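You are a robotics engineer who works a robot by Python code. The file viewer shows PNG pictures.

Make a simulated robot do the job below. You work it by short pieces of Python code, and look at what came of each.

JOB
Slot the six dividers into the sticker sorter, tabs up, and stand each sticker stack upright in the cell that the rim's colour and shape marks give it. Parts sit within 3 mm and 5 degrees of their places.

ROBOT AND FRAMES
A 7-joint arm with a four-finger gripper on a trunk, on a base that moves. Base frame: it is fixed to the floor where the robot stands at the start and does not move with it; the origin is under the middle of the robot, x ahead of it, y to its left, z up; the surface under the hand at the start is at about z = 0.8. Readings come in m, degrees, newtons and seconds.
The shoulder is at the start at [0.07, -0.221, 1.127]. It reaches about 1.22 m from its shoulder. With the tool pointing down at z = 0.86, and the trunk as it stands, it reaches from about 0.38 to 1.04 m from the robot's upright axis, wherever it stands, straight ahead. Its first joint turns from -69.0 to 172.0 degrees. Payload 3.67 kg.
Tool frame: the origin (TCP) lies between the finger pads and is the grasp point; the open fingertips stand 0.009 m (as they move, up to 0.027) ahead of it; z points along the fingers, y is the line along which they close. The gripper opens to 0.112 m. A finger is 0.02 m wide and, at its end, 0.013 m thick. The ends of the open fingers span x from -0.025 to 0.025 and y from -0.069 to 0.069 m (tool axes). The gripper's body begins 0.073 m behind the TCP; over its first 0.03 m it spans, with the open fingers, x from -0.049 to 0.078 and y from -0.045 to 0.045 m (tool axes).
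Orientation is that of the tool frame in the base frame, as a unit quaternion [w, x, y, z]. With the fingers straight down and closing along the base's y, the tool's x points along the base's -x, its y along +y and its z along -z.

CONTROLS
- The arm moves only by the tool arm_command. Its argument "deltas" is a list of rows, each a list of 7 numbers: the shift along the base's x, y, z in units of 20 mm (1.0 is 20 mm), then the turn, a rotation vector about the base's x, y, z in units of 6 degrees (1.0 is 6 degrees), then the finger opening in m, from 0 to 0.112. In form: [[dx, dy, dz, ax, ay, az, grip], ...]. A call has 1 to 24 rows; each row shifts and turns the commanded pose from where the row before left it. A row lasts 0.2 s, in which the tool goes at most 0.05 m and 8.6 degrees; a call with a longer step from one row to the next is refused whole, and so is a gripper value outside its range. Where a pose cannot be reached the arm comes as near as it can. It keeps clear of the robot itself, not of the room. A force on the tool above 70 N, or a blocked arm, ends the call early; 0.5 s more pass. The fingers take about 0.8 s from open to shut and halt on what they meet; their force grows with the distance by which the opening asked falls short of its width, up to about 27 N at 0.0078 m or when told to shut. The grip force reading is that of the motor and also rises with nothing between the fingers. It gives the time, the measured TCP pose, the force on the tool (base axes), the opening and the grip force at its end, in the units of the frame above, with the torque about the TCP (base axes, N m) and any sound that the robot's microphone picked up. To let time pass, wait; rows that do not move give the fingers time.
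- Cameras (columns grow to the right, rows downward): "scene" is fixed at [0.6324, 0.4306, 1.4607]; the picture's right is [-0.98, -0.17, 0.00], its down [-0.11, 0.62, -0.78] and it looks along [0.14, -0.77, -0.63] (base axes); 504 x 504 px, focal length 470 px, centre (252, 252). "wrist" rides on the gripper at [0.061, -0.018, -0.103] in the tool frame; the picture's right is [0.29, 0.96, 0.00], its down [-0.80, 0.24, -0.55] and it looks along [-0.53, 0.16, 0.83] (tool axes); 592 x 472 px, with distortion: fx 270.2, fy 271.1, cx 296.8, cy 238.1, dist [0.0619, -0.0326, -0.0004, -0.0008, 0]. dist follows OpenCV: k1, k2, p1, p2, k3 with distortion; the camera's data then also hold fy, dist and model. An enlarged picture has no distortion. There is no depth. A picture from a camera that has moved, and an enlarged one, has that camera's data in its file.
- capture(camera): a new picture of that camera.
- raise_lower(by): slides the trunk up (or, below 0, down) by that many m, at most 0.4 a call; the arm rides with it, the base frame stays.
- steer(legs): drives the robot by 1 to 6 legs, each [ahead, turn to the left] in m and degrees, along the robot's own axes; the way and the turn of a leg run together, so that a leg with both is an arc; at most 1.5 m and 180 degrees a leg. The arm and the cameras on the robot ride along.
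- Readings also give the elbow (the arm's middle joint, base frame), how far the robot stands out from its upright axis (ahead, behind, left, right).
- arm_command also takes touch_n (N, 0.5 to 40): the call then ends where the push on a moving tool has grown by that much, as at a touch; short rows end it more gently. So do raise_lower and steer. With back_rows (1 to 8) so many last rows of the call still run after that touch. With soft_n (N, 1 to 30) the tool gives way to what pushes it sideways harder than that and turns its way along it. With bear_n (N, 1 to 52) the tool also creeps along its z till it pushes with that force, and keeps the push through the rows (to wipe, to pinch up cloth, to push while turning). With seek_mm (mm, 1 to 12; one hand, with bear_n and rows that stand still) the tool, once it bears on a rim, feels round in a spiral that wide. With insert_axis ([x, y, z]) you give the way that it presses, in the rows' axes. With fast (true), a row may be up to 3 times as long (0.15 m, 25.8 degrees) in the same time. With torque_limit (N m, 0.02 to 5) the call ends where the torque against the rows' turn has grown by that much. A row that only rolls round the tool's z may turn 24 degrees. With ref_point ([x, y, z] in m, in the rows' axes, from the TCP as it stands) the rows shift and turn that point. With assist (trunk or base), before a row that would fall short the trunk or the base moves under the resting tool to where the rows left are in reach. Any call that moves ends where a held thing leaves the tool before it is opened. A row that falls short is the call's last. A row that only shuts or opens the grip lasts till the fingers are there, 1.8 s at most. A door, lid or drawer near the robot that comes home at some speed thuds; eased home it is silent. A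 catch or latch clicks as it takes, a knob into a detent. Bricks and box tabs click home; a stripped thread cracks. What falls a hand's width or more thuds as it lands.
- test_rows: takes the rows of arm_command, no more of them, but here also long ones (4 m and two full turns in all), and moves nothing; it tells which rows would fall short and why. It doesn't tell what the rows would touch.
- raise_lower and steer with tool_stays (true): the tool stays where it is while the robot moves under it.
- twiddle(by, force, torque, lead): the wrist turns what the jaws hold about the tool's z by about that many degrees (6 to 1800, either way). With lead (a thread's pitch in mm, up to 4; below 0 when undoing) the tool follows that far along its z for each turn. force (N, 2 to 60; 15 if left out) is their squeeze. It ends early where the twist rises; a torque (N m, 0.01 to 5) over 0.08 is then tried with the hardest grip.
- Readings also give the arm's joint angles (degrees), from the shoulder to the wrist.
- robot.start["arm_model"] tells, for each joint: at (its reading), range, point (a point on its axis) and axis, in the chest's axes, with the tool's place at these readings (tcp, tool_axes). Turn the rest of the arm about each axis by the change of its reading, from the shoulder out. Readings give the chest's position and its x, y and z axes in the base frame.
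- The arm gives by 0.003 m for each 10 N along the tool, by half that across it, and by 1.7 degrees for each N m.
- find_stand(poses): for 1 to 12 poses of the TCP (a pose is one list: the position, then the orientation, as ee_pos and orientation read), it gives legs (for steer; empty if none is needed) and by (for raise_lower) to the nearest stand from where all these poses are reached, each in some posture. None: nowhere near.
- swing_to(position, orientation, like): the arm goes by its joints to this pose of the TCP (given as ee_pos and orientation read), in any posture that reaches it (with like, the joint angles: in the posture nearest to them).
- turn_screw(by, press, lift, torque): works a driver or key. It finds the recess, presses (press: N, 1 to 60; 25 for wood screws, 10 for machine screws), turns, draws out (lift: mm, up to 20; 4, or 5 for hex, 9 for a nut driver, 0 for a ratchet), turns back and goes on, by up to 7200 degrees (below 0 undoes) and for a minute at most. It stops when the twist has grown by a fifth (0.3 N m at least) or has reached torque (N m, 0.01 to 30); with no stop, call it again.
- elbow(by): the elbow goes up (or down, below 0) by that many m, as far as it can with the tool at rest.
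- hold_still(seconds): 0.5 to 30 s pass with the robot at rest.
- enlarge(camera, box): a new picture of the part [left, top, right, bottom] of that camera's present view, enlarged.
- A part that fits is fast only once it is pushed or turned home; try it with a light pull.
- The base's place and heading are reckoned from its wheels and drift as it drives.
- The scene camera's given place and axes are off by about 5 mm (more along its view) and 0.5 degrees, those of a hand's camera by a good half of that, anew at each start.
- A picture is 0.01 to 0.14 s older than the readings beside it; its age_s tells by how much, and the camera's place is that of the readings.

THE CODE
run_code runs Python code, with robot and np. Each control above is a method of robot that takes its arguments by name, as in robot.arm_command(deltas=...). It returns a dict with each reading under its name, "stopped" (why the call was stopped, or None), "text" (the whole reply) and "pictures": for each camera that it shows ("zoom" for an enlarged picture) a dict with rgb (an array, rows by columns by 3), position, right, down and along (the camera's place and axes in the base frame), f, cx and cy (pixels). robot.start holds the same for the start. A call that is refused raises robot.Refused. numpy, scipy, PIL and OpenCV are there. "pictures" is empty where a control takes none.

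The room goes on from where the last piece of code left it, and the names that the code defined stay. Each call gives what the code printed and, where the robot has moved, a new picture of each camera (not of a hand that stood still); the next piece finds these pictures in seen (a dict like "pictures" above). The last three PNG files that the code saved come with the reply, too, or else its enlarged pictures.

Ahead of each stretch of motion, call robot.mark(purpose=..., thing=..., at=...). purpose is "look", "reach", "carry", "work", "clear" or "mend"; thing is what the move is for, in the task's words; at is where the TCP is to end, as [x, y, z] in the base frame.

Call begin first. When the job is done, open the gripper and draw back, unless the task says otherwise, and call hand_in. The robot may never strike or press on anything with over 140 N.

Request:
begin()

```text
The code runs in /workdir/runs/start0.
time_s: 0.0
ee_pos: [0.6387, -0.2112, 1.1209]
orientation: [0.0, 0.0, 1.0, 0.0]
ft_force: [0.3, -0.2, 0.3]
torque: [0.03, 0.03, 0.01]
finger_gap: 0.1117
gripper_force: 0.0
joint angles: [164.5, -1.9, -0.1, 113.8, 2.4, -50.7, -1.1]
elbow: [0.2427, -0.2045, 1.6186]
trunk travel left (down, up): [-0.575, 0.265]
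robot x, y, heading: [-0.0008, 0.0006, 0.1]
stands out: [0.694, 0.28, 0.3, 0.3]
chest position: [0.0006, -0.001, 1.1273]
chest axes: [[1.0, 0.0, -0.0001], [0.0, 1.0, 0.0003], [0.0001, -0.0003, 1.0]]
at 0 s; pictures: scene, wrist
```

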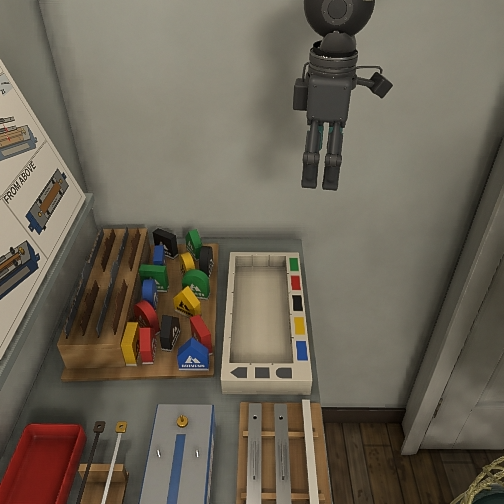

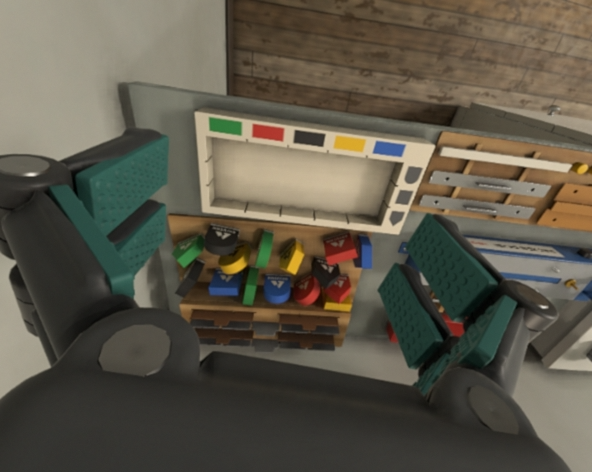

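```python
import numpy as np, cv2
from PIL import Image
print(robot.start.keys())
for k,v in robot.start['pictures'].items():
    print(k,{a:b for a,b in v.items() if a!='rgb'})
print(robot.start['arm_model'])
r1=robot.enlarge(camera='scene',box=[50,215,230,395])
r2=robot.enlarge(camera='scene',box=[180,230,350,400])
r3=robot.enlarge(camera='wrist',box=[160,190,390,370])
for r in (r1,r2,r3):
    print({a:(b if a!='rgb' else b.shape) for a,b in r['pictures']['zoom'].items()})
```

```text
dict_keys(['stopped', 'text', 'time_s', 'ee_pos', 'orientation', 'ft_force', 'torque', 'finger_gap', 'gripper_force', 'joint angles', 'elbow', 'trunk travel left (down, up)', 'robot x, y, heading', 'stands out', 'chest position', 'chest axes', 'pictures', 'arm_model'])
scene {'position': array([0.6324, 0.4306, 1.4607]), 'right': array([-0.9847, -0.174 ,  0.    ]), 'down': array([-0.1092,  0.6177, -0.7788]), 'along': array([ 0.1355, -0.7669, -0.6273]), 'f': 469.6, 'cx': 252.0, 'cy': 252.0, 'age_s': 0.143}
wrist {'position': array([ 0.5783, -0.2287,  1.2244]), 'right': array([-2.875e-01,  9.577e-01, -1.000e-04]), 'down': array([0.7967, 0.2392, 0.555 ]), 'along': array([ 0.5316,  0.1595, -0.8319]), 'f': 270.2, 'cx': 296.8, 'cy': 238.1, 'fy': 271.1, 'dist': array([ 0.0619, -0.0326, -0.0004, -0.0008,  0.    ]), 'model': 'radial', 'age_s': 0.128}
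{'at': [164.5, -1.86, -0.12, 113.82, 2.36, -50.68, -1.11], 'range': [[-66.0, 170.0], [-23.0, 147.0], [-147.0, 147.0], [2.0, 144.0], [-164.0, 164.0], [-115.0, 115.0], [-172.0, 172.0]], 'point': [[0.0698, -0.1359, 0.0001], [0.0698, -0.2212, 0.0002], [0.1115, -0.2161, 0.1504], [0.2439, -0.2042, 0.4912], [0.3859, -0.2055, 0.4222], [0.6384, -0.2105, 0.2155], [0.6385, -0.2105, 0.1605]], 'axis': [[0.0, -1.0, 0.0003], [0.9637, -0.0001, -0.267], [0.2669, 0.0327, 0.9632], [-0.0066, 0.9995, -0.0321], [0.7738, -0.0152, -0.6333], [-0.0195, -0.9998, 0.0002], [0.0004, -0.0002, -1.0]], 'slides': [False, False, False, False, False, False, False], 'tcp': [0.6385, -0.2105, -0.006], 'tool_axes': [[-1.0, 0.0001, -0.0004], [0.0001, 1.0, -0.0002], [0.0004, -0.0002, -1.0]]}
{'position': array([0.6324, 0.4306, 1.4607]), 'right': array([-0.9847, -0.174 ,  0.    ]), 'down': array([-0.1092,  0.6177, -0.7788]), 'along': array([ 0.1355, -0.7669, -0.6273]), 'f': 1314.9, 'cx': 565.6, 'cy': 103.6, 'age_s': 0.143, 'rgb': (504, 504, 3)}
{'position': array([0.6324, 0.4306, 1.4607]), 'right': array([-0.9847, -0.174 ,  0.    ]), 'down': array([-0.1092,  0.6177, -0.7788]), 'along': array([ 0.1355, -0.7669, -0.6273]), 'f': 1392.3, 'cx': 213.5, 'cy': 65.2, 'age_s': 0.143, 'rgb': (504, 504, 3)}
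{'position': array([ 0.5783, -0.2287,  1.2244]), 'right': array([-2.875e-01,  9.577e-01, -1.000e-04]), 'down': array([0.7967, 0.2392, 0.555 ]), 'along': array([ 0.5316,  0.1595, -0.8319]), 'f': 704.0, 'cx': 350.8, 'cy': 131.2, 'age_s': 0.128, 'rgb': (476, 592, 3)}
at 0 s; pictures: 002_zoom.png, 003_zoom.png, 004_zoom.png
```

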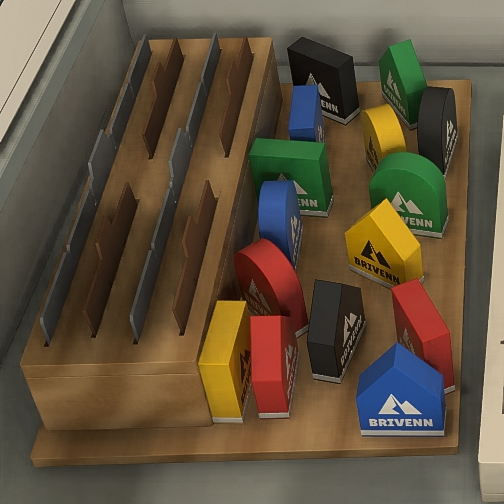

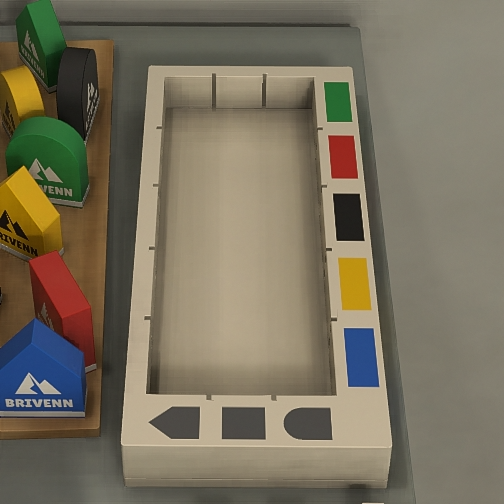

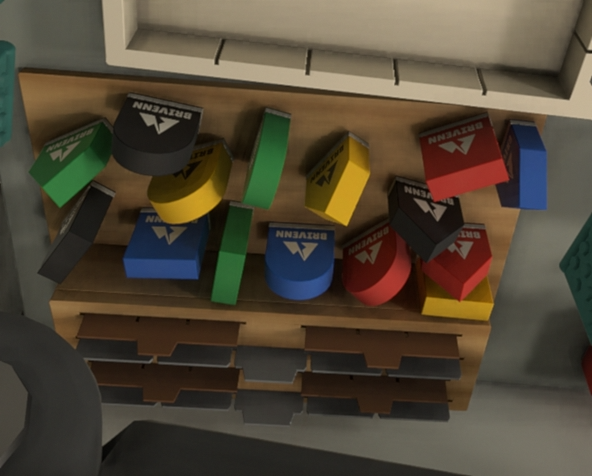

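```python
r1=robot.enlarge(camera='wrist',box=[170,290,275,365])
r2=robot.enlarge(camera='wrist',box=[255,290,360,365])
r3=robot.enlarge(camera='wrist',box=[185,90,445,250])
```

```text
at 0 s; pictures: 005_zoom.png, 006_zoom.png, 007_zoom.png
```

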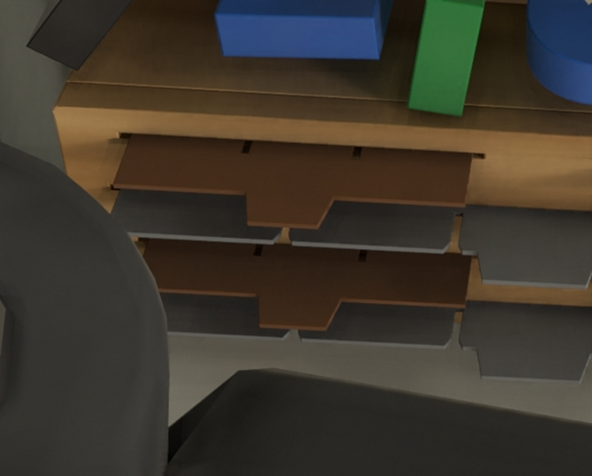

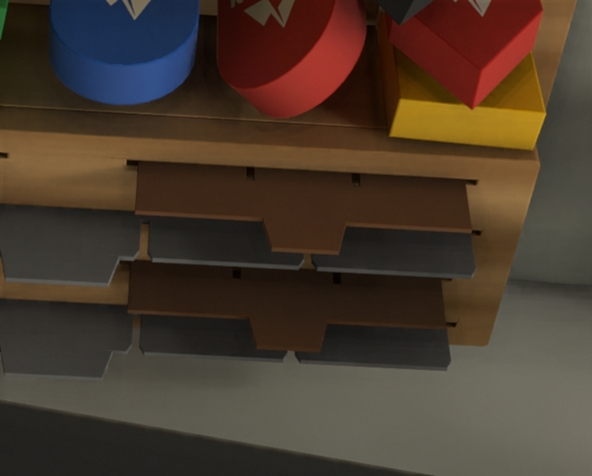

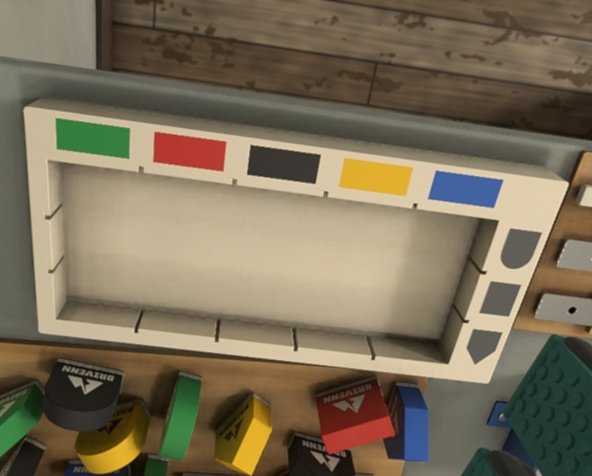

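```python
r1=robot.enlarge(camera='scene',box=[60,265,145,350])
r2=robot.enlarge(camera='scene',box=[75,215,160,300])
r3=robot.enlarge(camera='scene',box=[0,50,250,300])
```

```text
at 0 s; pictures: 008_zoom.png, 009_zoom.png, 010_zoom.png
```

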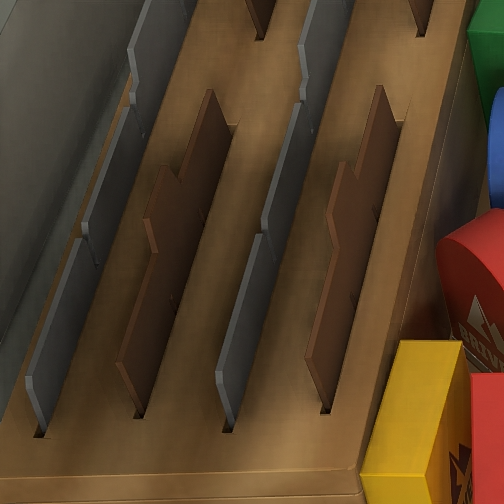

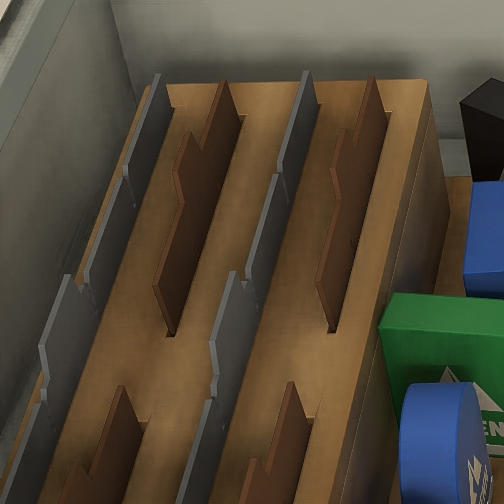

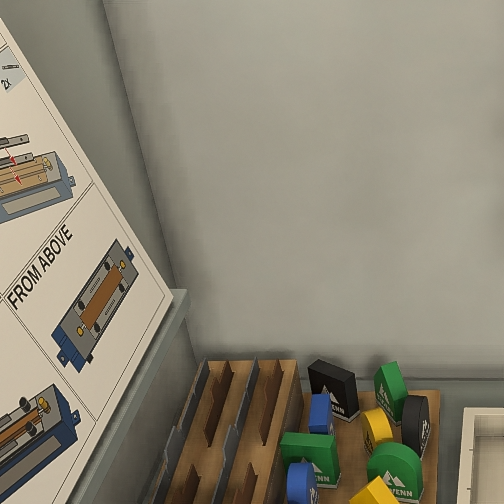

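```python
import pickle, os
from scipy.spatial.transform import Rotation as Rot
from scipy.optimize import least_squares
def camR(c):
    M=np.array([c['right'],c['down'],c['along']],float)
    U,S,Vt=np.linalg.svd(M); return U@Vt
def ray(c,u,v):
    fy=c.get('fy',c['f'])
    if 'dist' in c and c['dist'] is not None:
        K=np.array([[c['f'],0,c['cx']],[0,fy,c['cy']],[0,0,1]])
        p=cv2.undistortPoints(np.array([[[u,v]]],float),K,np.array(c['dist']))[0,0]
    else: p=[(u-c['cx'])/c['f'],(v-c['cy'])/fy]
    d=camR(c).T@np.array([p[0],p[1],1.]); return np.array(c['position'],float),d/np.linalg.norm(d)
def proj(c,P):
    P=np.atleast_2d(P); q=(P-np.array(c['position']))@camR(c).T
    x=q[:,0]/q[:,2]; y=q[:,1]/q[:,2]
    if 'dist' in c and c['dist'] is not None:
        k1,k2,p1,p2,k3=c['dist']; r2=x*x+y*y; s=1+k1*r2+k2*r2*r2+k3*r2**3
        x,y=x*s+2*p1*x*y+p2*(r2+2*x*x), y*s+p1*(r2+2*y*y)+2*p2*x*y
    return np.stack([x*c['f']+c['cx'],y*c.get('fy',c['f'])+c['cy']],1)
def onz(c,u,v,z):
    o,d=ray(c,u,v); return o+d*(z-o[2])/d[2]
def tri(obs):
    A=np.zeros((3,3));b=np.zeros(3);rs=[]
    for c,u,v in obs:
        o,d=ray(c,u,v);M=np.eye(3)-np.outer(d,d);A+=M;b+=M@o;rs.append((o,M))
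    P=np.linalg.solve(A,b)
    return P,[float(np.linalg.norm(M@(P-o))) for o,M in rs]
np.set_printoptions(precision=4,suppress=True,linewidth=150)
Z={}
def zoom(name,cam,box):
    r=robot.enlarge(camera=cam,box=box); Z[name]=r['pictures']['zoom']; return Z[name]
s_box=zoom('s_box','scene',[180,230,350,400]); w_box=zoom('w_box','wrist',[185,90,445,250])
s_st=zoom('s_st','scene',[50,215,230,395]); w_st=zoom('w_st','wrist',[160,190,390,370])
pts={'o_x0y0':((353,67),(24,107)),'o_x0y1':((392,446),(569,183)),'o_x1y1':((121,445),(490,382)),'o_x1y0':((148,66),(38,332)),
'i_x0y0':((313,77),(48,160)),'i_x0y1':((332,396),(499,221)),'i_x1y1':((147,395),(447,361)),'i_x1y0':((164,77),(49,319)),
'blue':((362,357),(466,189)),'green':((338,102),(93,138)),'black':((348,217),(284,164)),'sq':((243,423),(500,298))}
for k,(a,b) in pts.items():
    print(k,*tri([(s_box,*a),(w_box,*b)]))
```

```text
o_x0y0 [ 0.6705 -0.3335  0.8491] [0.002469326494786004, 0.0024693264947858447]
o_x0y1 [ 0.6199 -0.0213  0.849 ] [0.0025098720546957486, 0.002509872054695598]
o_x1y1 [0.7592 0.0021 0.849 ] [0.0021881130974158204, 0.002188113097415901]
o_x1y0 [ 0.8119 -0.3116  0.848 ] [0.0021763246026997047, 0.0021763246026998036]
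i_x0y0 [ 0.6961 -0.3178  0.8488] [0.0017721230400072332, 0.0017721230400071818]
i_x0y1 [ 0.6534 -0.049   0.8476] [0.0016155348807600318, 0.001615534880759698]
i_x1y1 [ 0.7533 -0.0338  0.8463] [0.0023362831452637136, 0.0023362831452639304]
i_x1y0 [ 0.8001 -0.3057  0.8454] [0.0032625458482615378, 0.003262545848261594]
blue [ 0.6407 -0.0779  0.8487] [0.002450671652736577, 0.0024506716527363114]
green [ 0.6764 -0.2947  0.8482] [0.0019863604641246575, 0.0019863604641246094]
black [ 0.6588 -0.1861  0.8483] [0.0019338401844017947, 0.0019338401844017482]
sq [ 0.6987 -0.0231  0.8481] [0.002212579072845204, 0.0022125790728452577]
at 0 s; pictures: 012_zoom.png, 013_zoom.png, 014_zoom.png
```

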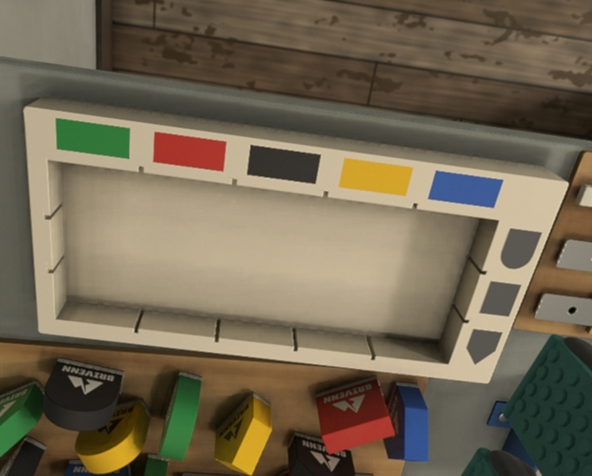

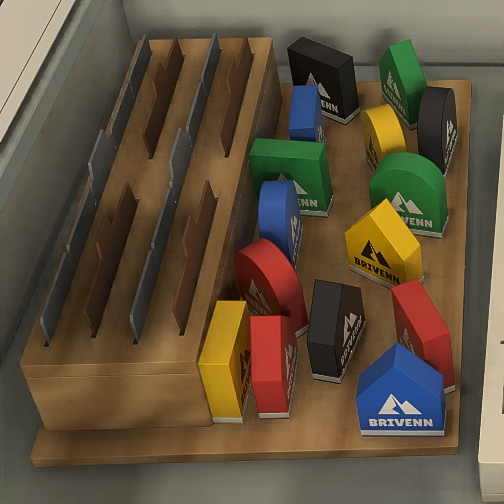

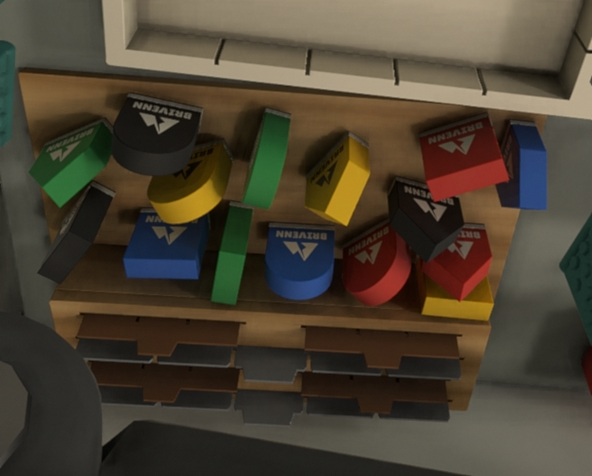

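```python
sA=zoom('sA','scene',[60,265,145,350]); sB=zoom('sB','scene',[75,215,160,300])
wA=zoom('wA','wrist',[170,290,275,365]); wB=zoom('wB','wrist',[255,290,360,365])
pts={
'short1R top y+':((sA,308,358),(wB,472,230)),
'short1R top y-':((sA,381,86),(wB,135,212)),
'short1R tab y+':((sA,331,210),(wB,341,252)),
'short1R tab y-':((sA,343,162),(wB,273,250)),
'short2R top y+':((sA,120,363),(wB,446,327)),
'short2R top y-':((sA,210,90),(wB,128,311)),
'short2R tab y+':((sA,146,217),(wB,321,351)),
'short2R tab y-':((sA,164,166),(wB,258,349)),
'long1 top y+':((sA,220,372),(wB,475,275)),
'long2 top y+':((sA,29,377),(wB,449,367)),
'long1 tab y+':((sB,212,341),(wB,110,284)),
'long1 tab y-':((sB,233,272),(wA,482,284)),
'long2 tab y+':((sB,43,346),(wB,104,377)),
'long2 tab y-':((sB,68,276),(wA,481,378)),
'short1L top y-':((sB,373,77),(wA,113,187)),
'short1L top y+':((sB,319,283),(wA,466,206)),
'short1L tab y-':((sB,342,129),(wA,249,224)),
'short1L tab y+':((sB,334,169),(wA,318,227)),
'short2L tab y-':((sB,186,131),(wA,261,327)),
'short2L tab y+':((sB,176,173),(wA,327,329)),
'short2L top y+':((sB,156,287),(wA,463,307)),
'slot1R y+':((sA,326,412),(wB,477,182)),
'slot1L y-':((sB,388,113),(wA,119,135)),
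'rack corner y-':((sB,427,80),(wA,55,107)),
'rack corner y+':((sA,360,468),(wB,538,168)),
'tray y-':((s_st,471,81),(w_st,20,72)),
'tray y+':((s_st,458,447),(w_st,547,115)),
}
for k,(a,b) in pts.items():
    print(k,*tri([a,b]))
sC=zoom('sC','scene',[135,220,220,305]); sD=zoom('sD','scene',[115,275,215,375])
```

```text
short1R top y+ [ 0.9454 -0.0368  0.8978] [0.003094532280472743, 0.003094532280472856]
short1R top y- [ 0.9676 -0.144   0.8982] [0.0032227503529444483, 0.0032227503529445945]
short1R tab y+ [ 0.9541 -0.0798  0.91  ] [0.0025982770461240837, 0.002598277046124362]
short1R tab y- [ 0.9596 -0.1003  0.9091] [0.003221199168117792, 0.0032211991681179416]
short2R top y+ [ 0.995  -0.0266  0.8978] [0.0034024623801045765, 0.003402462380104647]
short2R top y- [ 1.0175 -0.1334  0.8982] [0.003234010178955695, 0.0032340101789557346]
short2R tab y+ [ 1.0048 -0.0693  0.9094] [0.0030633951253414265, 0.003063395125341356]
short2R tab y- [ 1.0093 -0.0898  0.9094] [0.0034134592703362722, 0.0034134592703363585]
long1 top y+ [ 0.9664 -0.0276  0.8981] [0.0029428990122215134, 0.0029428990122216682]
long2 top y+ [ 1.0164 -0.0174  0.8979] [0.0030801042094884615, 0.0030801042094882373]
long1 tab y+ [ 0.9914 -0.1457  0.9093] [0.002773454282850838, 0.0027734542828509643]
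long1 tab y- [ 0.9988 -0.1782  0.9093] [0.0035228858530043966, 0.003522885853004324]
long2 tab y+ [ 1.0408 -0.1354  0.9089] [0.002947208259991534, 0.0029472082599912557]
long2 tab y- [ 1.0486 -0.1681  0.9088] [0.0035017448755775347, 0.00350174487557802]
short1L top y- [ 0.9994 -0.2968  0.899 ] [0.0032648573445800727, 0.0032648573445803637]
short1L top y+ [ 0.977  -0.1895  0.8985] [0.0033678919041712314, 0.003367891904170879]
short1L tab y- [ 0.9919 -0.2533  0.9093] [0.0028352387578969374, 0.0028352387578971343]
short1L tab y+ [ 0.9868 -0.2326  0.9093] [0.0030820710536447336, 0.0030820710536447983]
short2L tab y- [ 1.0418 -0.2429  0.9097] [0.00283852627759395, 0.0028385262775940208]
short2L tab y+ [ 1.0365 -0.222   0.9094] [0.0032621556272637285, 0.003262155627263725]
short2L top y+ [ 1.0275 -0.18    0.8979] [0.0038057986549402964, 0.0038057986549405436]
slot1R y+ [ 0.9425 -0.0337  0.8799] [0.0030683147896462715, 0.0030683147896463964]
slot1L y- [ 0.9985 -0.3012  0.8801] [0.0030070150678493755, 0.003007015067849225]
rack corner y- [ 0.9915 -0.3218  0.8803] [0.0027218611047696278, 0.0027218611047695788]
rack corner y+ [ 0.9272 -0.0174  0.8805] [0.004797941766670406, 0.00479794176667059]
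tray y- [ 0.852  -0.3707  0.8195] [0.0022791304472305923, 0.0022791304472307215]
tray y+ [ 0.781  -0.0272  0.8203] [0.004082158244518933, 0.004082158244519357]
at 0 s; pictures: 018_zoom.png, 019_zoom.png, 020_zoom.png
```

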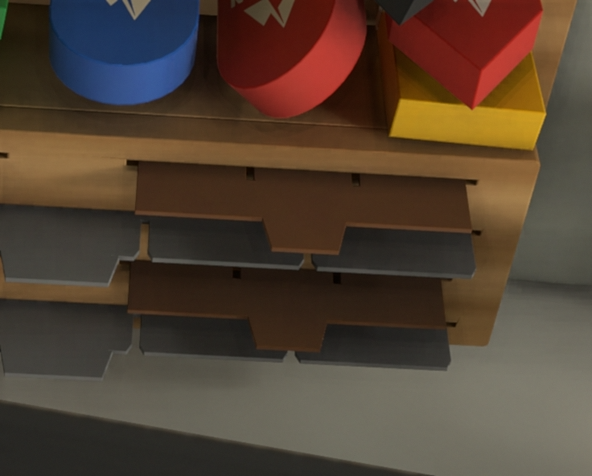

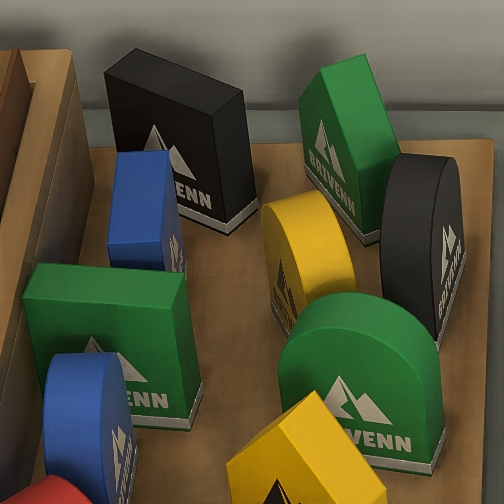

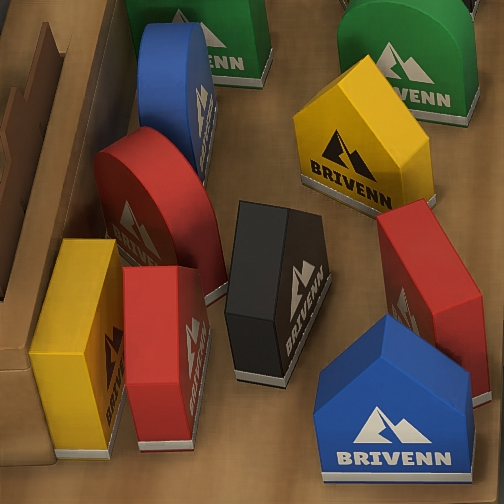

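```python
wC=zoom('wC','wrist',[165,215,285,310]); wD=zoom('wD','wrist',[260,220,380,315])
Image.fromarray(robot.start['pictures']['wrist']['rgb']).resize((1184,944),Image.LANCZOS).save('w0.png')
Image.fromarray(wC['rgb']).resize((1184,wC['rgb'].shape[0]*2),Image.LANCZOS).save('wC.png')
Image.fromarray(wD['rgb']).resize((1184,wD['rgb'].shape[0]*2),Image.LANCZOS).save('wD.png')
```

```text
at 0 s; pictures: w0.png, wC.png, wD.png
```

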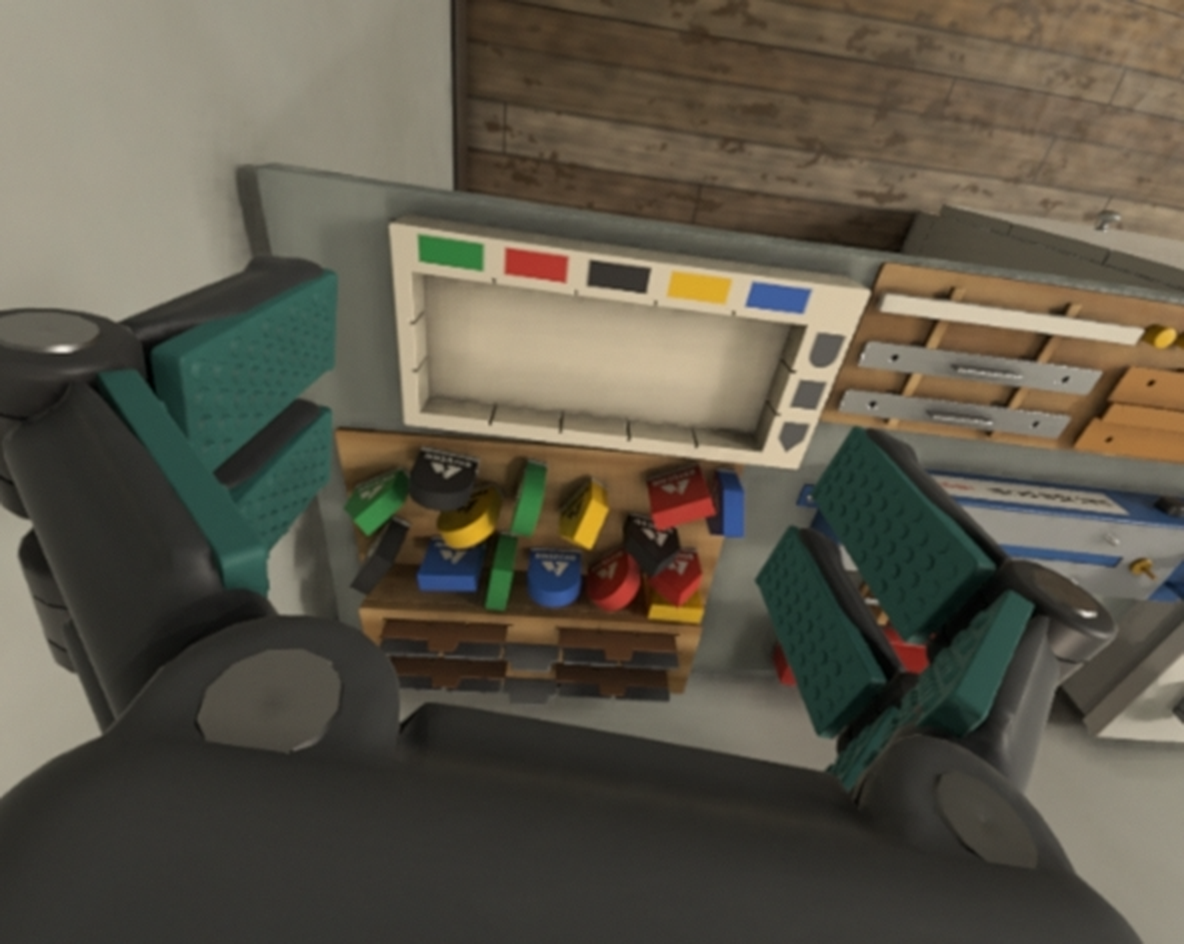

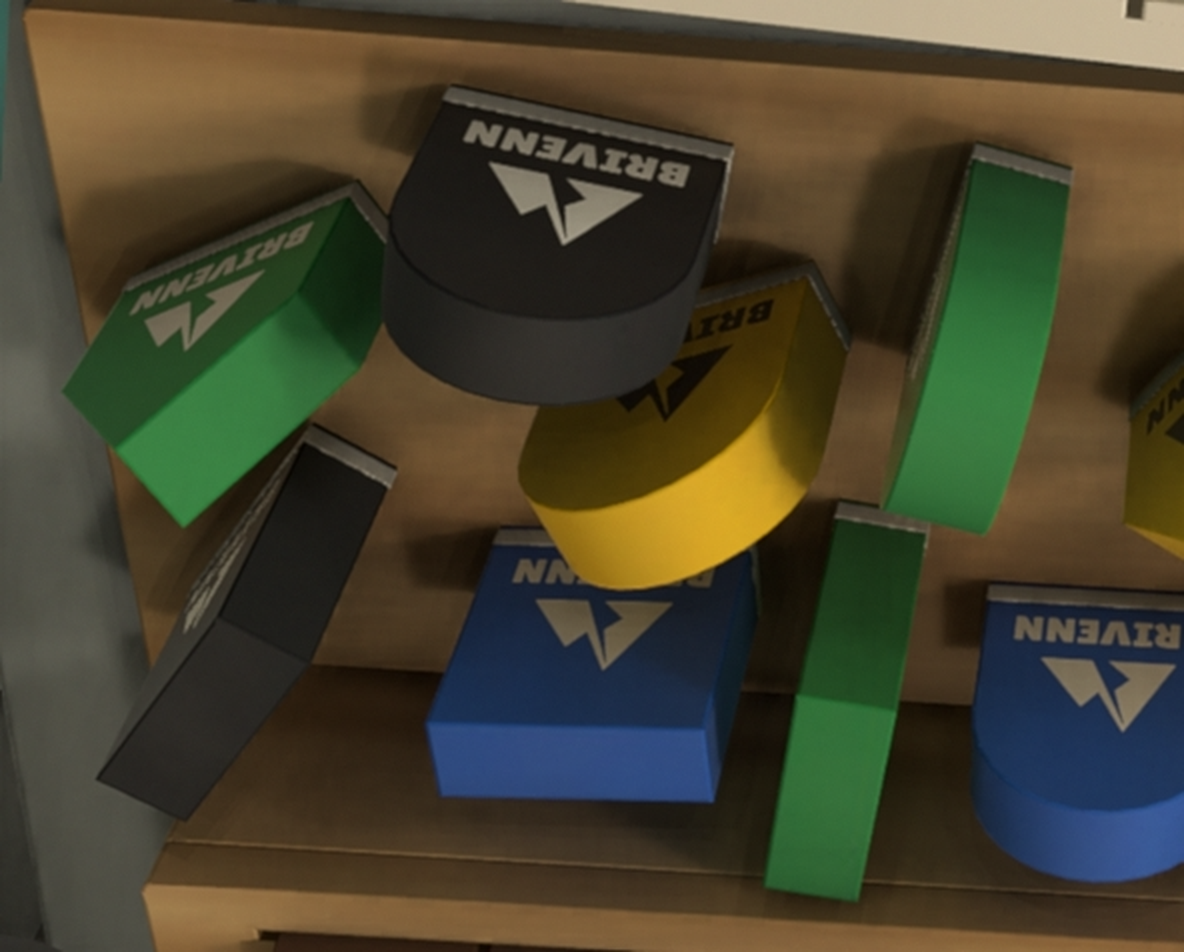

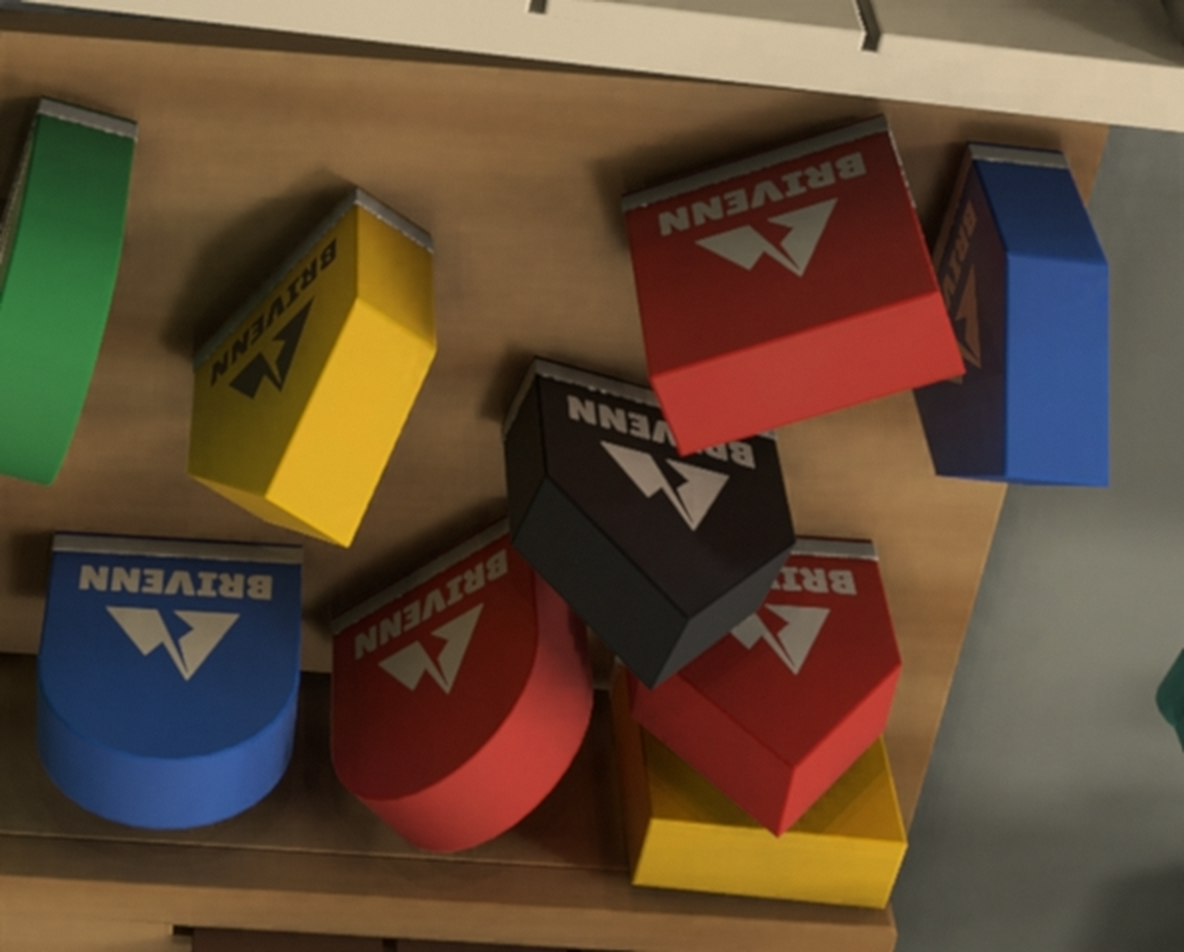

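```python
def h(c,u,v): return (c,u/2-0.25,v/2-0.25)
pts={
'ksq1':((sC,104,73),h(wC,186,820)),'ksq2':((sC,135,49),h(wC,98,777)),'ksq3':((sC,243,90),h(wC,220,616)),'ksq4':((sC,213,116),h(wC,308,659)),
'ksqbot':((sC,229,234),h(wC,397,467)),'ksqbot2':((sC,258,207),h(wC,313,424)),
'bsq1':((sC,117,152),h(wC,440,797)),'bsq2':((sC,168,151),h(wC,428,722)),'bsq3':((sC,163,244),h(wC,705,728)),'bsq4':((sC,108,244),h(wC,713,802)),
'gsq1':((sC,36,264),h(wC,766,888)),'gsq2':((sC,186,272),h(wC,797,695)),'gsq3':((sC,178,308),h(wC,896,709)),'gsq4':((sC,23,298),h(wC,858,901)),
'gh1':((sC,322,67),h(wC,184,526)),'gh2':((sC,365,54),h(wC,118,446)),
'ysq1':((sD,63,239),h(wD,633,884)),'ysq2':((sD,116,239),h(wD,649,818)),'ysq3':((sD,90,353),h(wD,906,843)),'ysq4':((sD,30,353),h(wD,885,908)),
'bh1':((sD,387,314),h(wD,1005,478)),'bh2':((sD,385,348),h(wD,1108,486)),'bhsh':((sD,474,422),h(wD,1107,263)),'bhbot':((sD,472,482),h(wD,1063,153)),
'rh1':((sD,123,266),h(wD,779,837)),'rh2':((sD,177,266),h(wD,793,766)),
'kh1':((sD,239,201),h(wD,652,688)),'kh2':((sD,288,209),h(wD,688,617)),
'yh1':((sD,368,54),h(wD,268,500)),'yh2':((sD,341,73),h(wD,348,547)),
'rsq1':((sD,378,215),h(wD,680,455)),'rsq2':((sD,423,199),h(wD,653,377)),'rsq3':((sD,482,293),h(wD,938,289)),'rsq4':((sD,436,310),h(wD,965,374)),
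'floor':((s_box,167,109),(w_box,65,299)),
}
T0={}
for k,(a,b) in pts.items():
    T0[k]=tri([a,b])[0]; print(k,T0[k])
S0=robot.start['pictures']['scene'];W0=robot.start['pictures']['wrist']
print('table corner',tri([(s_box,358,27),h(W0,262,166)]))
print('box bottom',onz(s_box,126,486,0.81),onz(s_box,388,487,0.81))
print('far edge',onz(W0,350,336,0.81),onz(W0,380,340,0.81), onz(S0,0,465,0.81), onz(S0,70,310,0.81))
def quat_yaw(deg):
    R=Rot.from_euler('z',deg,degrees=True)*Rot.from_quat([0,1,0,0]); q=R.as_quat(); return [q[3],q[0],q[1],q[2]]
for yaw in (-78.3,101.7):
    print(yaw,robot.find_stand(poses=[[1.045,-0.152,0.91]+quat_yaw(yaw),[1.045,-0.152,0.99]+quat_yaw(yaw),[1.039,-0.232,0.99]+quat_yaw(yaw),[0.71,-0.18,0.86]+quat_yaw(yaw)])['text'])
    print(robot.test_rows(deltas=[[(1.045-0.6387)/.02,(-0.152+0.2112)/.02,(0.99-1.1209)/.02,0,0,yaw/6,0.03],[0,0,-4,0,0,0,0.03]])['text'])
```

```text
ksq1 [ 0.9786 -0.3176  0.8748]
ksq2 [ 0.9725 -0.3335  0.8746]
ksq3 [ 0.9266 -0.3154  0.8753]
ksq4 [ 0.9329 -0.3002  0.8745]
ksqbot [ 0.9329 -0.2997  0.8214]
ksqbot2 [ 0.9269 -0.3159  0.8217]
bsq1 [ 0.9588 -0.2743  0.8753]
bsq2 [ 0.9421 -0.2787  0.8744]
bsq3 [ 0.9287 -0.2316  0.8743]
bsq4 [ 0.9457 -0.2272  0.8752]
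gsq1 [ 0.9657 -0.214   0.8746]
gsq2 [ 0.9159 -0.2177  0.8752]
gsq3 [ 0.9133 -0.2004  0.8756]
gsq4 [ 0.9638 -0.1971  0.8748]
gh1 [ 0.8982 -0.3198  0.8857]
gh2 [ 0.8859 -0.3315  0.8843]
ysq1 [ 0.9353 -0.0669  0.8744]
ysq2 [ 0.9179 -0.0701  0.8742]
ysq3 [ 0.9089 -0.0221  0.8748]
ysq4 [ 0.9274 -0.0188  0.8746]
bh1 [ 0.817  -0.0458  0.8839]
bh2 [ 0.8127 -0.0302  0.8862]
bhsh [ 0.7884 -0.0326  0.8538]
bhbot [ 0.7898 -0.033   0.8204]
rh1 [ 0.9063 -0.0504  0.8843]
rh2 [ 0.8895 -0.0542  0.8834]
kh1 [ 0.8786 -0.085   0.8837]
kh2 [ 0.8616 -0.0846  0.8833]
yh1 [ 0.8557 -0.1606  0.8851]
yh2 [ 0.8604 -0.1459  0.8878]
rsq1 [ 0.8346 -0.0951  0.8746]
rsq2 [ 0.8213 -0.1049  0.8741]
rsq3 [ 0.7914 -0.0673  0.8743]
rsq4 [ 0.8044 -0.0568  0.8758]
floor [ 0.7975 -0.3024  0.8184]
table corner (array([ 0.6713, -0.4247,  0.8146]), [0.00019717895115690218, 0.00019717895115668448])
box bottom [0.7564 0.0012 0.81  ] [ 0.6166 -0.0229  0.81  ]
far edge [1.0762 0.0542 0.81  ] [1.0685 0.129  0.81  ] [1.0401 0.1696 0.81  ] [ 1.0854 -0.1299  0.81  ]
-78.3 legs: [[0.225, 0.0]]
by: 0.0
every row is in reach
101.7 legs: [[0.225, 0.0]]
by: 0.0
every row is in reach
at 0 s; pictures: scene, wrist
```

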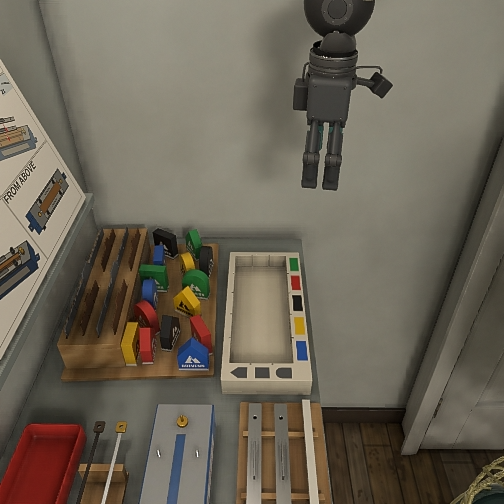

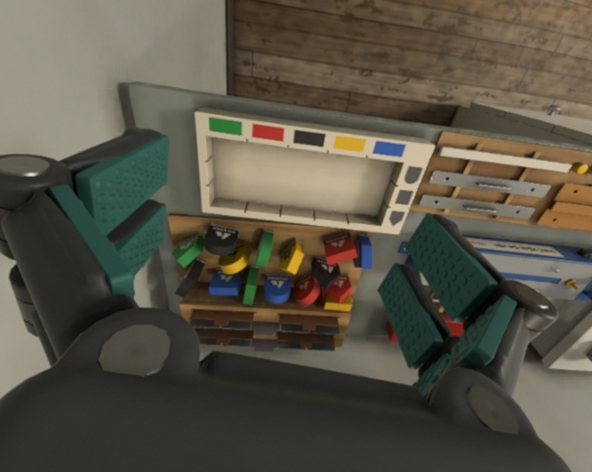

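```python
th=np.radians(9.3); ex=np.array([np.cos(th),np.sin(th),0]); ey=np.array([-np.sin(th),np.cos(th),0])
def onplane(c,u,v,P,n):
    o,d=ray(c,u,v); return o+d*((np.array(P)-o)@n)/(d@n)
Pw=np.array([0.6713,-0.4247,0.81])
for uv in [(95,195),(85,194),(95,207),(100,232),(88,221),(50,0),(75,160)]:
    P=onplane(S0,*uv,Pw-0.01*ey,ey); print(uv,P,'along ex',P@ex)
print('rack far', np.array([1.0486,-0.168,0])@ex, np.array([1.042,-0.243,0])@ex)
for z in (0.0,0.4,0.6,0.75):
    print(z,onz(W0,472,103,z),onz(W0,555,110,z),onz(W0,455,110,z))
zoom('t1','scene',[0,170,170,340]); zoom('t2','wrist',[420,60,592,200]);zoom('t3','scene',[0,300,204,504])
```

```text
(95, 195) [ 1.1158 -0.362   0.9219] along ex 1.0426599360220747
(85, 194) [ 1.1366 -0.3586  0.9242] along ex 1.0637482435462764
(95, 207) [ 1.1222 -0.361   0.891 ] along ex 1.0491533663182564
(100, 232) [ 1.1251 -0.3605  0.8228] along ex 1.0520237855013885
(88, 221) [ 1.1456 -0.3572  0.8533] along ex 1.0728553179174924
(50, 0) [ 1.1112 -0.3628  1.2984] along ex 1.0379660772252195
(75, 160) [ 1.139  -0.3583  1.0053] along ex 1.0660958283528303
rack far 1.0076674622788135 0.9890339279677764
0.0 [0.5369 0.4931 0.    ] [0.4634 0.8313 0.    ] [0.5775 0.4436 0.    ]
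0.4 [0.5504 0.2573 0.4   ] [0.501 0.485 0.4  ] [0.5778 0.224  0.4   ]
0.6 [0.5572 0.1394 0.6   ] [0.5197 0.3119 0.6   ] [0.5779 0.1142 0.6   ]
0.75 [0.5622 0.051  0.75  ] [0.5338 0.182  0.75  ] [0.578  0.0318 0.75  ]
at 0 s; pictures: 028_zoom.png, 029_zoom.png, 030_zoom.png
```

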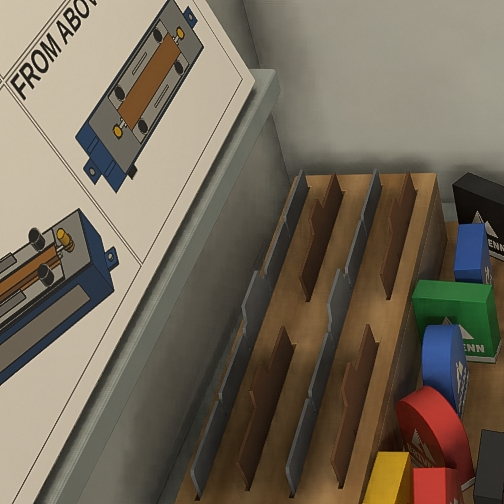

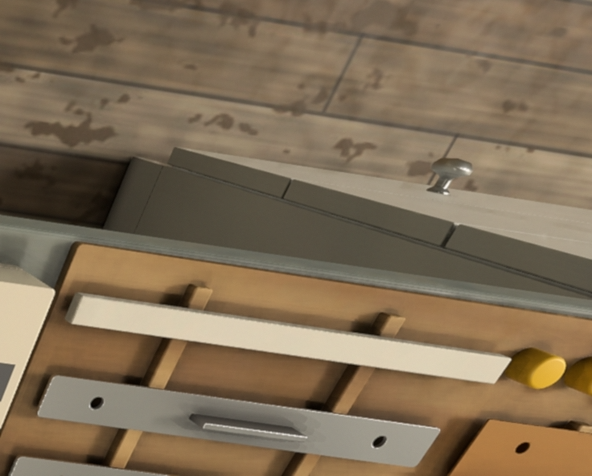

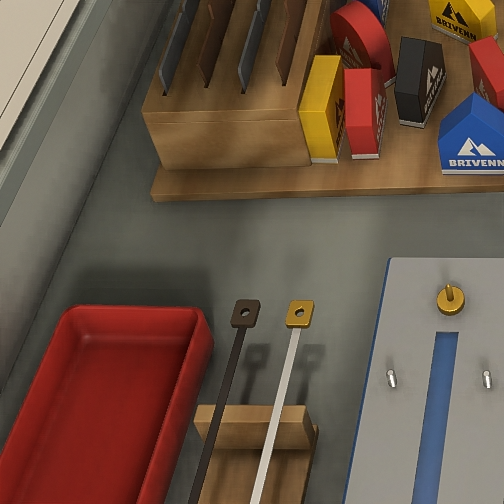

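```python
import time
V={}
def mosaic(name,cam,box,zf=4,st=None):
    W,H=(592,472) if cam=='wrist' else (504,504)
    tw,th_=W/zf,H/zf
    l,t,r_,b=box
    nx=max(1,int(np.ceil((r_-l-tw)/(tw*0.88)))+1); ny=max(1,int(np.ceil((b-t-th_)/(th_*0.88)))+1)
    xs=np.linspace(l,max(l,r_-tw),nx); ys=np.linspace(t,max(t,b-th_),ny)
    tiles=[]
    for y in ys:
        for x in xs:
            x=min(x,W-tw); y=min(y,H-th_)
            tiles.append(robot.enlarge(camera=cam,box=[int(x),int(y),int(x)+int(tw),int(y)+int(th_)])['pictures']['zoom'])
    f=float(np.mean([q['f'] for q in tiles]))
    x0=min(-q['cx']/q['f'] for q in tiles);x1=max((q['rgb'].shape[1]-q['cx'])/q['f'] for q in tiles)
    y0=min(-q['cy']/q['f'] for q in tiles);y1=max((q['rgb'].shape[0]-q['cy'])/q['f'] for q in tiles)
    cx,cy=-x0*f,-y0*f; WW,HH=int(round((x1-x0)*f)),int(round((y1-y0)*f))
    acc=np.zeros((HH,WW,3),np.float32);wt=np.zeros((HH,WW),np.float32)
    for q in tiles:
        s=f/q['f']
        # pixel index i has continuous coordinate i+0.5
        M=np.array([[s,0,cx+s*(0.5-q['cx'])-0.5],[0,s,cy+s*(0.5-q['cy'])-0.5]])
        hh,ww=q['rgb'].shape[:2]
        w=np.minimum(np.minimum(np.arange(hh),np.arange(hh)[::-1])[:,None],np.minimum(np.arange(ww),np.arange(ww)[::-1])[None,:]).astype(np.float32)
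        w=np.clip(w-1,0,20)+1e-4
        w2=cv2.warpAffine(w,M,(WW,HH))
        acc+=cv2.warpAffine(q['rgb'].astype(np.float32),M,(WW,HH),flags=cv2.INTER_CUBIC,borderMode=cv2.BORDER_REPLICATE)*w2[...,None]; wt+=w2
    img=np.clip(acc/np.maximum(wt,1e-9)[...,None],0,255).astype(np.uint8)
    q=tiles[0]
    c=dict(rgb=img,position=np.array(q['position']),right=np.array(q['right']),down=np.array(q['down']),along=np.array(q['along']),f=f,cx=cx-0.5,cy=cy-0.5,cam=cam,n=len(tiles))
    if st is not None: c['ee']=np.array(st['ee_pos']); c['q']=np.array(st['orientation']); c['gap']=st['finger_gap']
    V[name]=c; return c
def save(name,img,scale=1):
    im=Image.fromarray(img)
    if scale!=1: im=im.resize((int(im.width*scale),int(im.height*scale)),Image.LANCZOS)
    im.save(name+'.png')
t=time.time()
c=mosaic('w0','wrist',[160,95,450,365],4,robot.start); print(c['rgb'].shape,c['n'],time.time()-t)
c=mosaic('s0','scene',[50,215,330,400],5); print(c['rgb'].shape,c['n'],time.time()-t)
save('a',V['w0']['rgb']);save('b',V['s0']['rgb'])
print(repr(robot.start['ee_pos']),repr(robot.start['orientation']),repr(V['w0']['position']),repr(V['w0']['right']))
```

```text
(1085, 1156, 3) 9 10.771394968032837
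(927, 1406, 3) 8 18.80502200126648
[0.6387, -0.2112, 1.1209] [0.0, 0.0, 1.0, 0.0] array([ 0.5783, -0.2287,  1.2244]) array([-0.2875,  0.9577, -0.0001])
at 0 s; pictures: a.png, b.png
```

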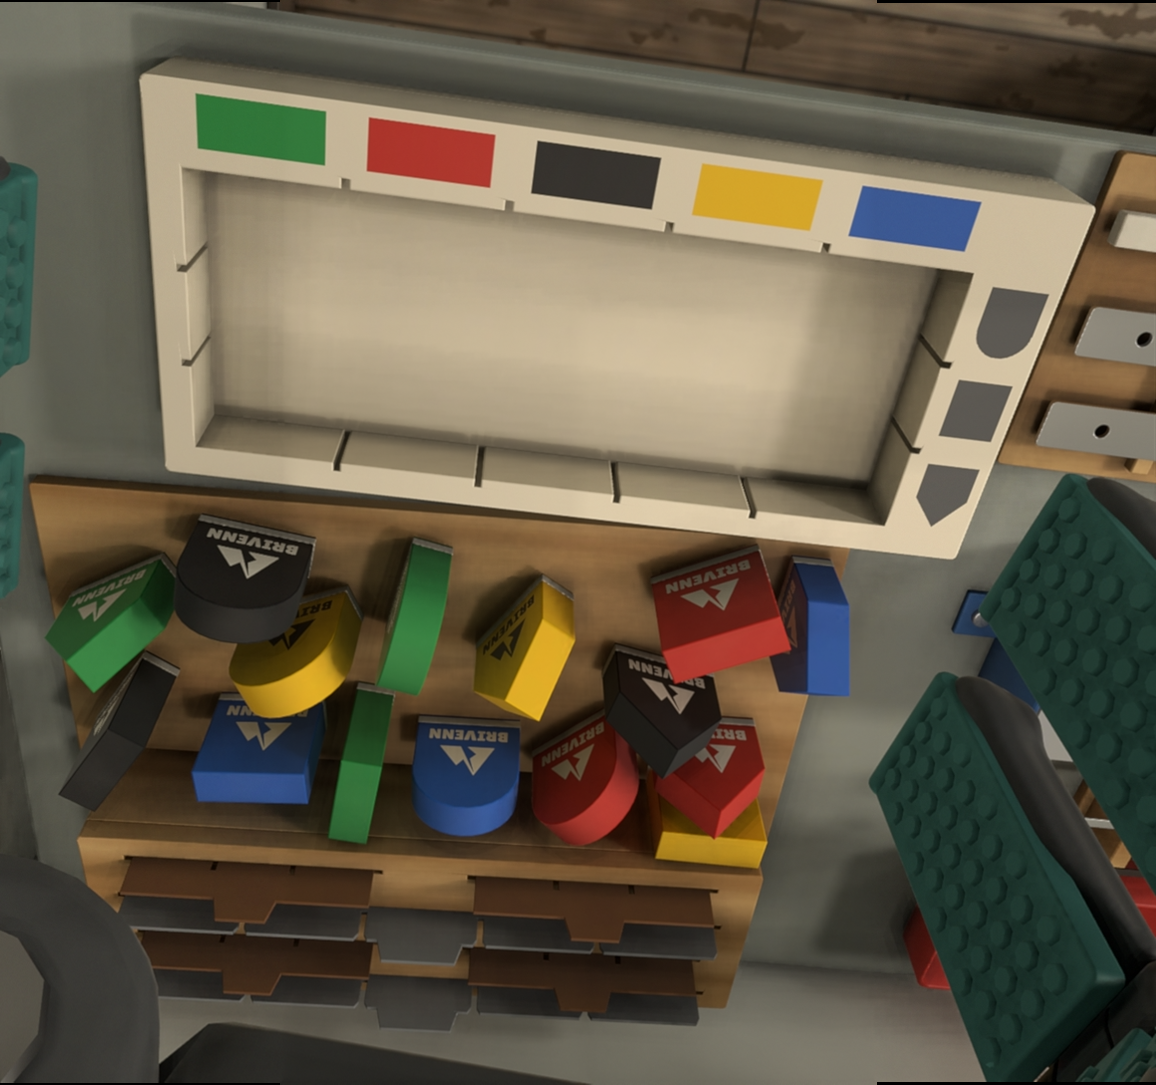

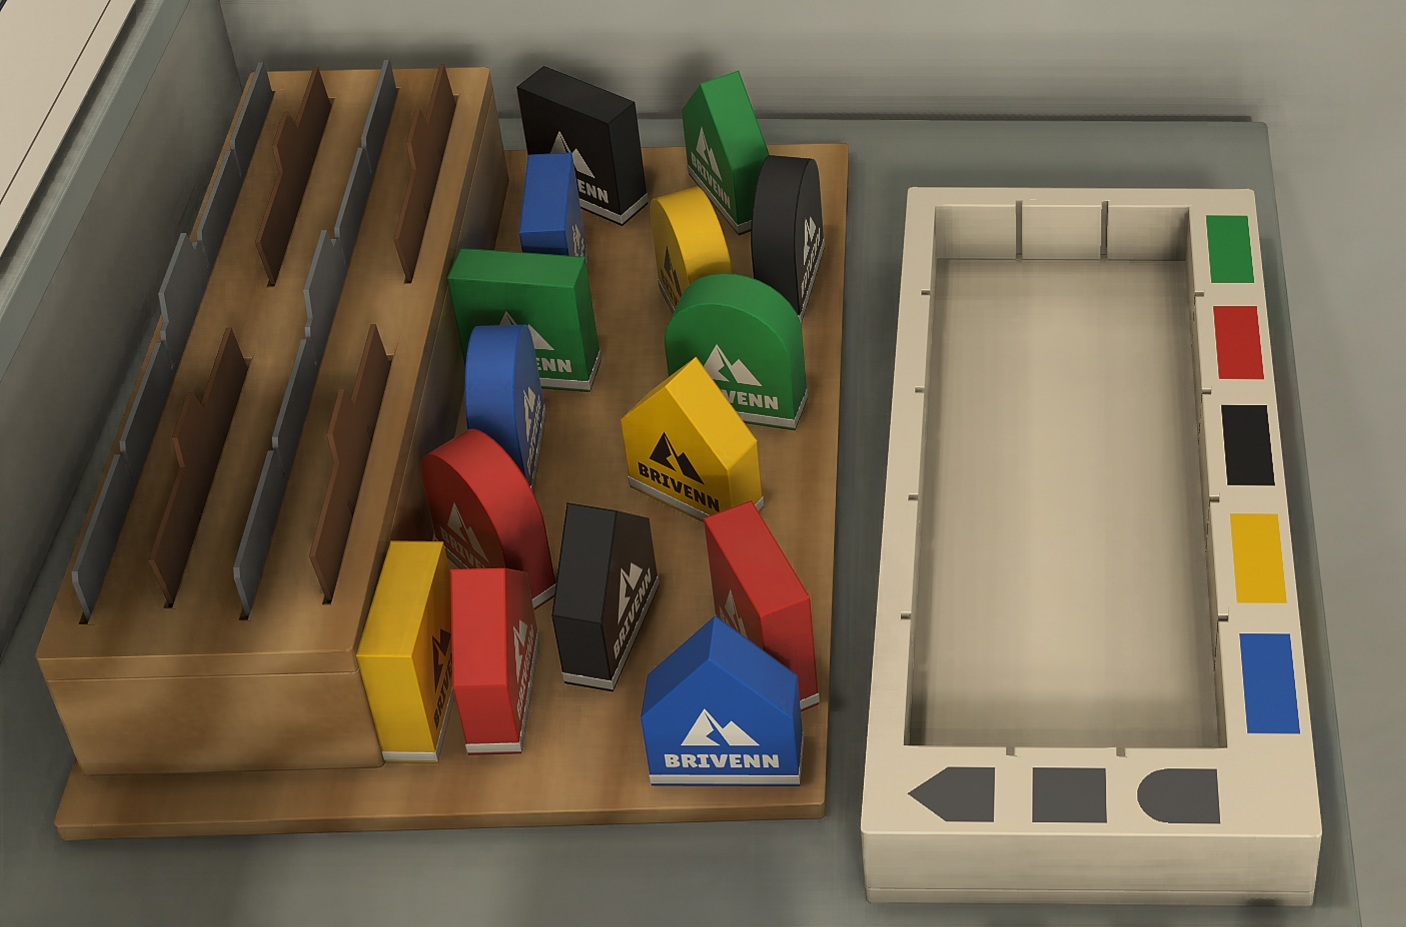

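```python
def q2R(q): return Rot.from_quat([q[1],q[2],q[3],q[0]])
RD=Rot.from_quat([0,1,0,0])
def Ryaw(deg): return Rot.from_euler('z',deg,degrees=True)*RD
def ypr(q):
    return (q2R(q)*RD.inv()).as_euler('ZYX',degrees=True)
def show(r):
    print('t',r['time_s'],'pos',r['ee_pos'],'ypr',ypr(r['orientation']).round(2),'F',r['ft_force'],'T',r['torque'],'gap',r['finger_gap'],'gf',r['gripper_force'],'stop',r['stopped'])
    print('   j',r['joint angles'],'base',r['robot x, y, heading'],'chest',r['chest position'], [l for l in r['text'].split('\n') if 'sound' in l.lower() or 'heard' in l.lower()])
robot.mark(purpose='reach',thing='long divider',at=[0.995,-0.162,0.915])
st=robot.steer(legs=[[0.10,0]])
print(st['text']); show(st)
c=mosaic('w1','wrist',[160,40,450,365],4,st); save('a',c['rgb'])
```

```text
time_s: 1.4
ee_pos: [0.7413, -0.2118, 1.1193]
orientation: [-0.001, 0.001, 1.0, 0.0]
ft_force: [0.5, -0.2, -0.4]
torque: [0.02, 0.06, 0.0]
finger_gap: 0.1117
gripper_force: 0.0
joint angles: [164.5, -1.9, -0.1, 113.8, 2.4, -50.7, -1.1]
elbow: [0.3454, -0.2073, 1.6151]
trunk travel left (down, up): [-0.575, 0.265]
robot x, y, heading: [0.1062, 0.0015, -0.0]
stands out: [0.695, 0.28, 0.3, 0.3]
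chest position: [0.1033, -0.0016, 1.1263]
chest axes: [[1.0, -0.0021, -0.0012], [0.0021, 1.0, 0.0003], [0.0012, -0.0003, 1.0]]
t 1.4 pos [0.7413, -0.2118, 1.1193] ypr [-0.11  0.11 -0.  ] F [0.5, -0.2, -0.4] T [0.02, 0.06, 0.0] gap 0.1117 gf 0.0 stop None
   j [164.5, -1.9, -0.1, 113.8, 2.4, -50.7, -1.1] base [0.1062, 0.0015, -0.0] chest [0.1033, -0.0016, 1.1263] []
at 1 s; pictures: scene, wrist, a.png
```

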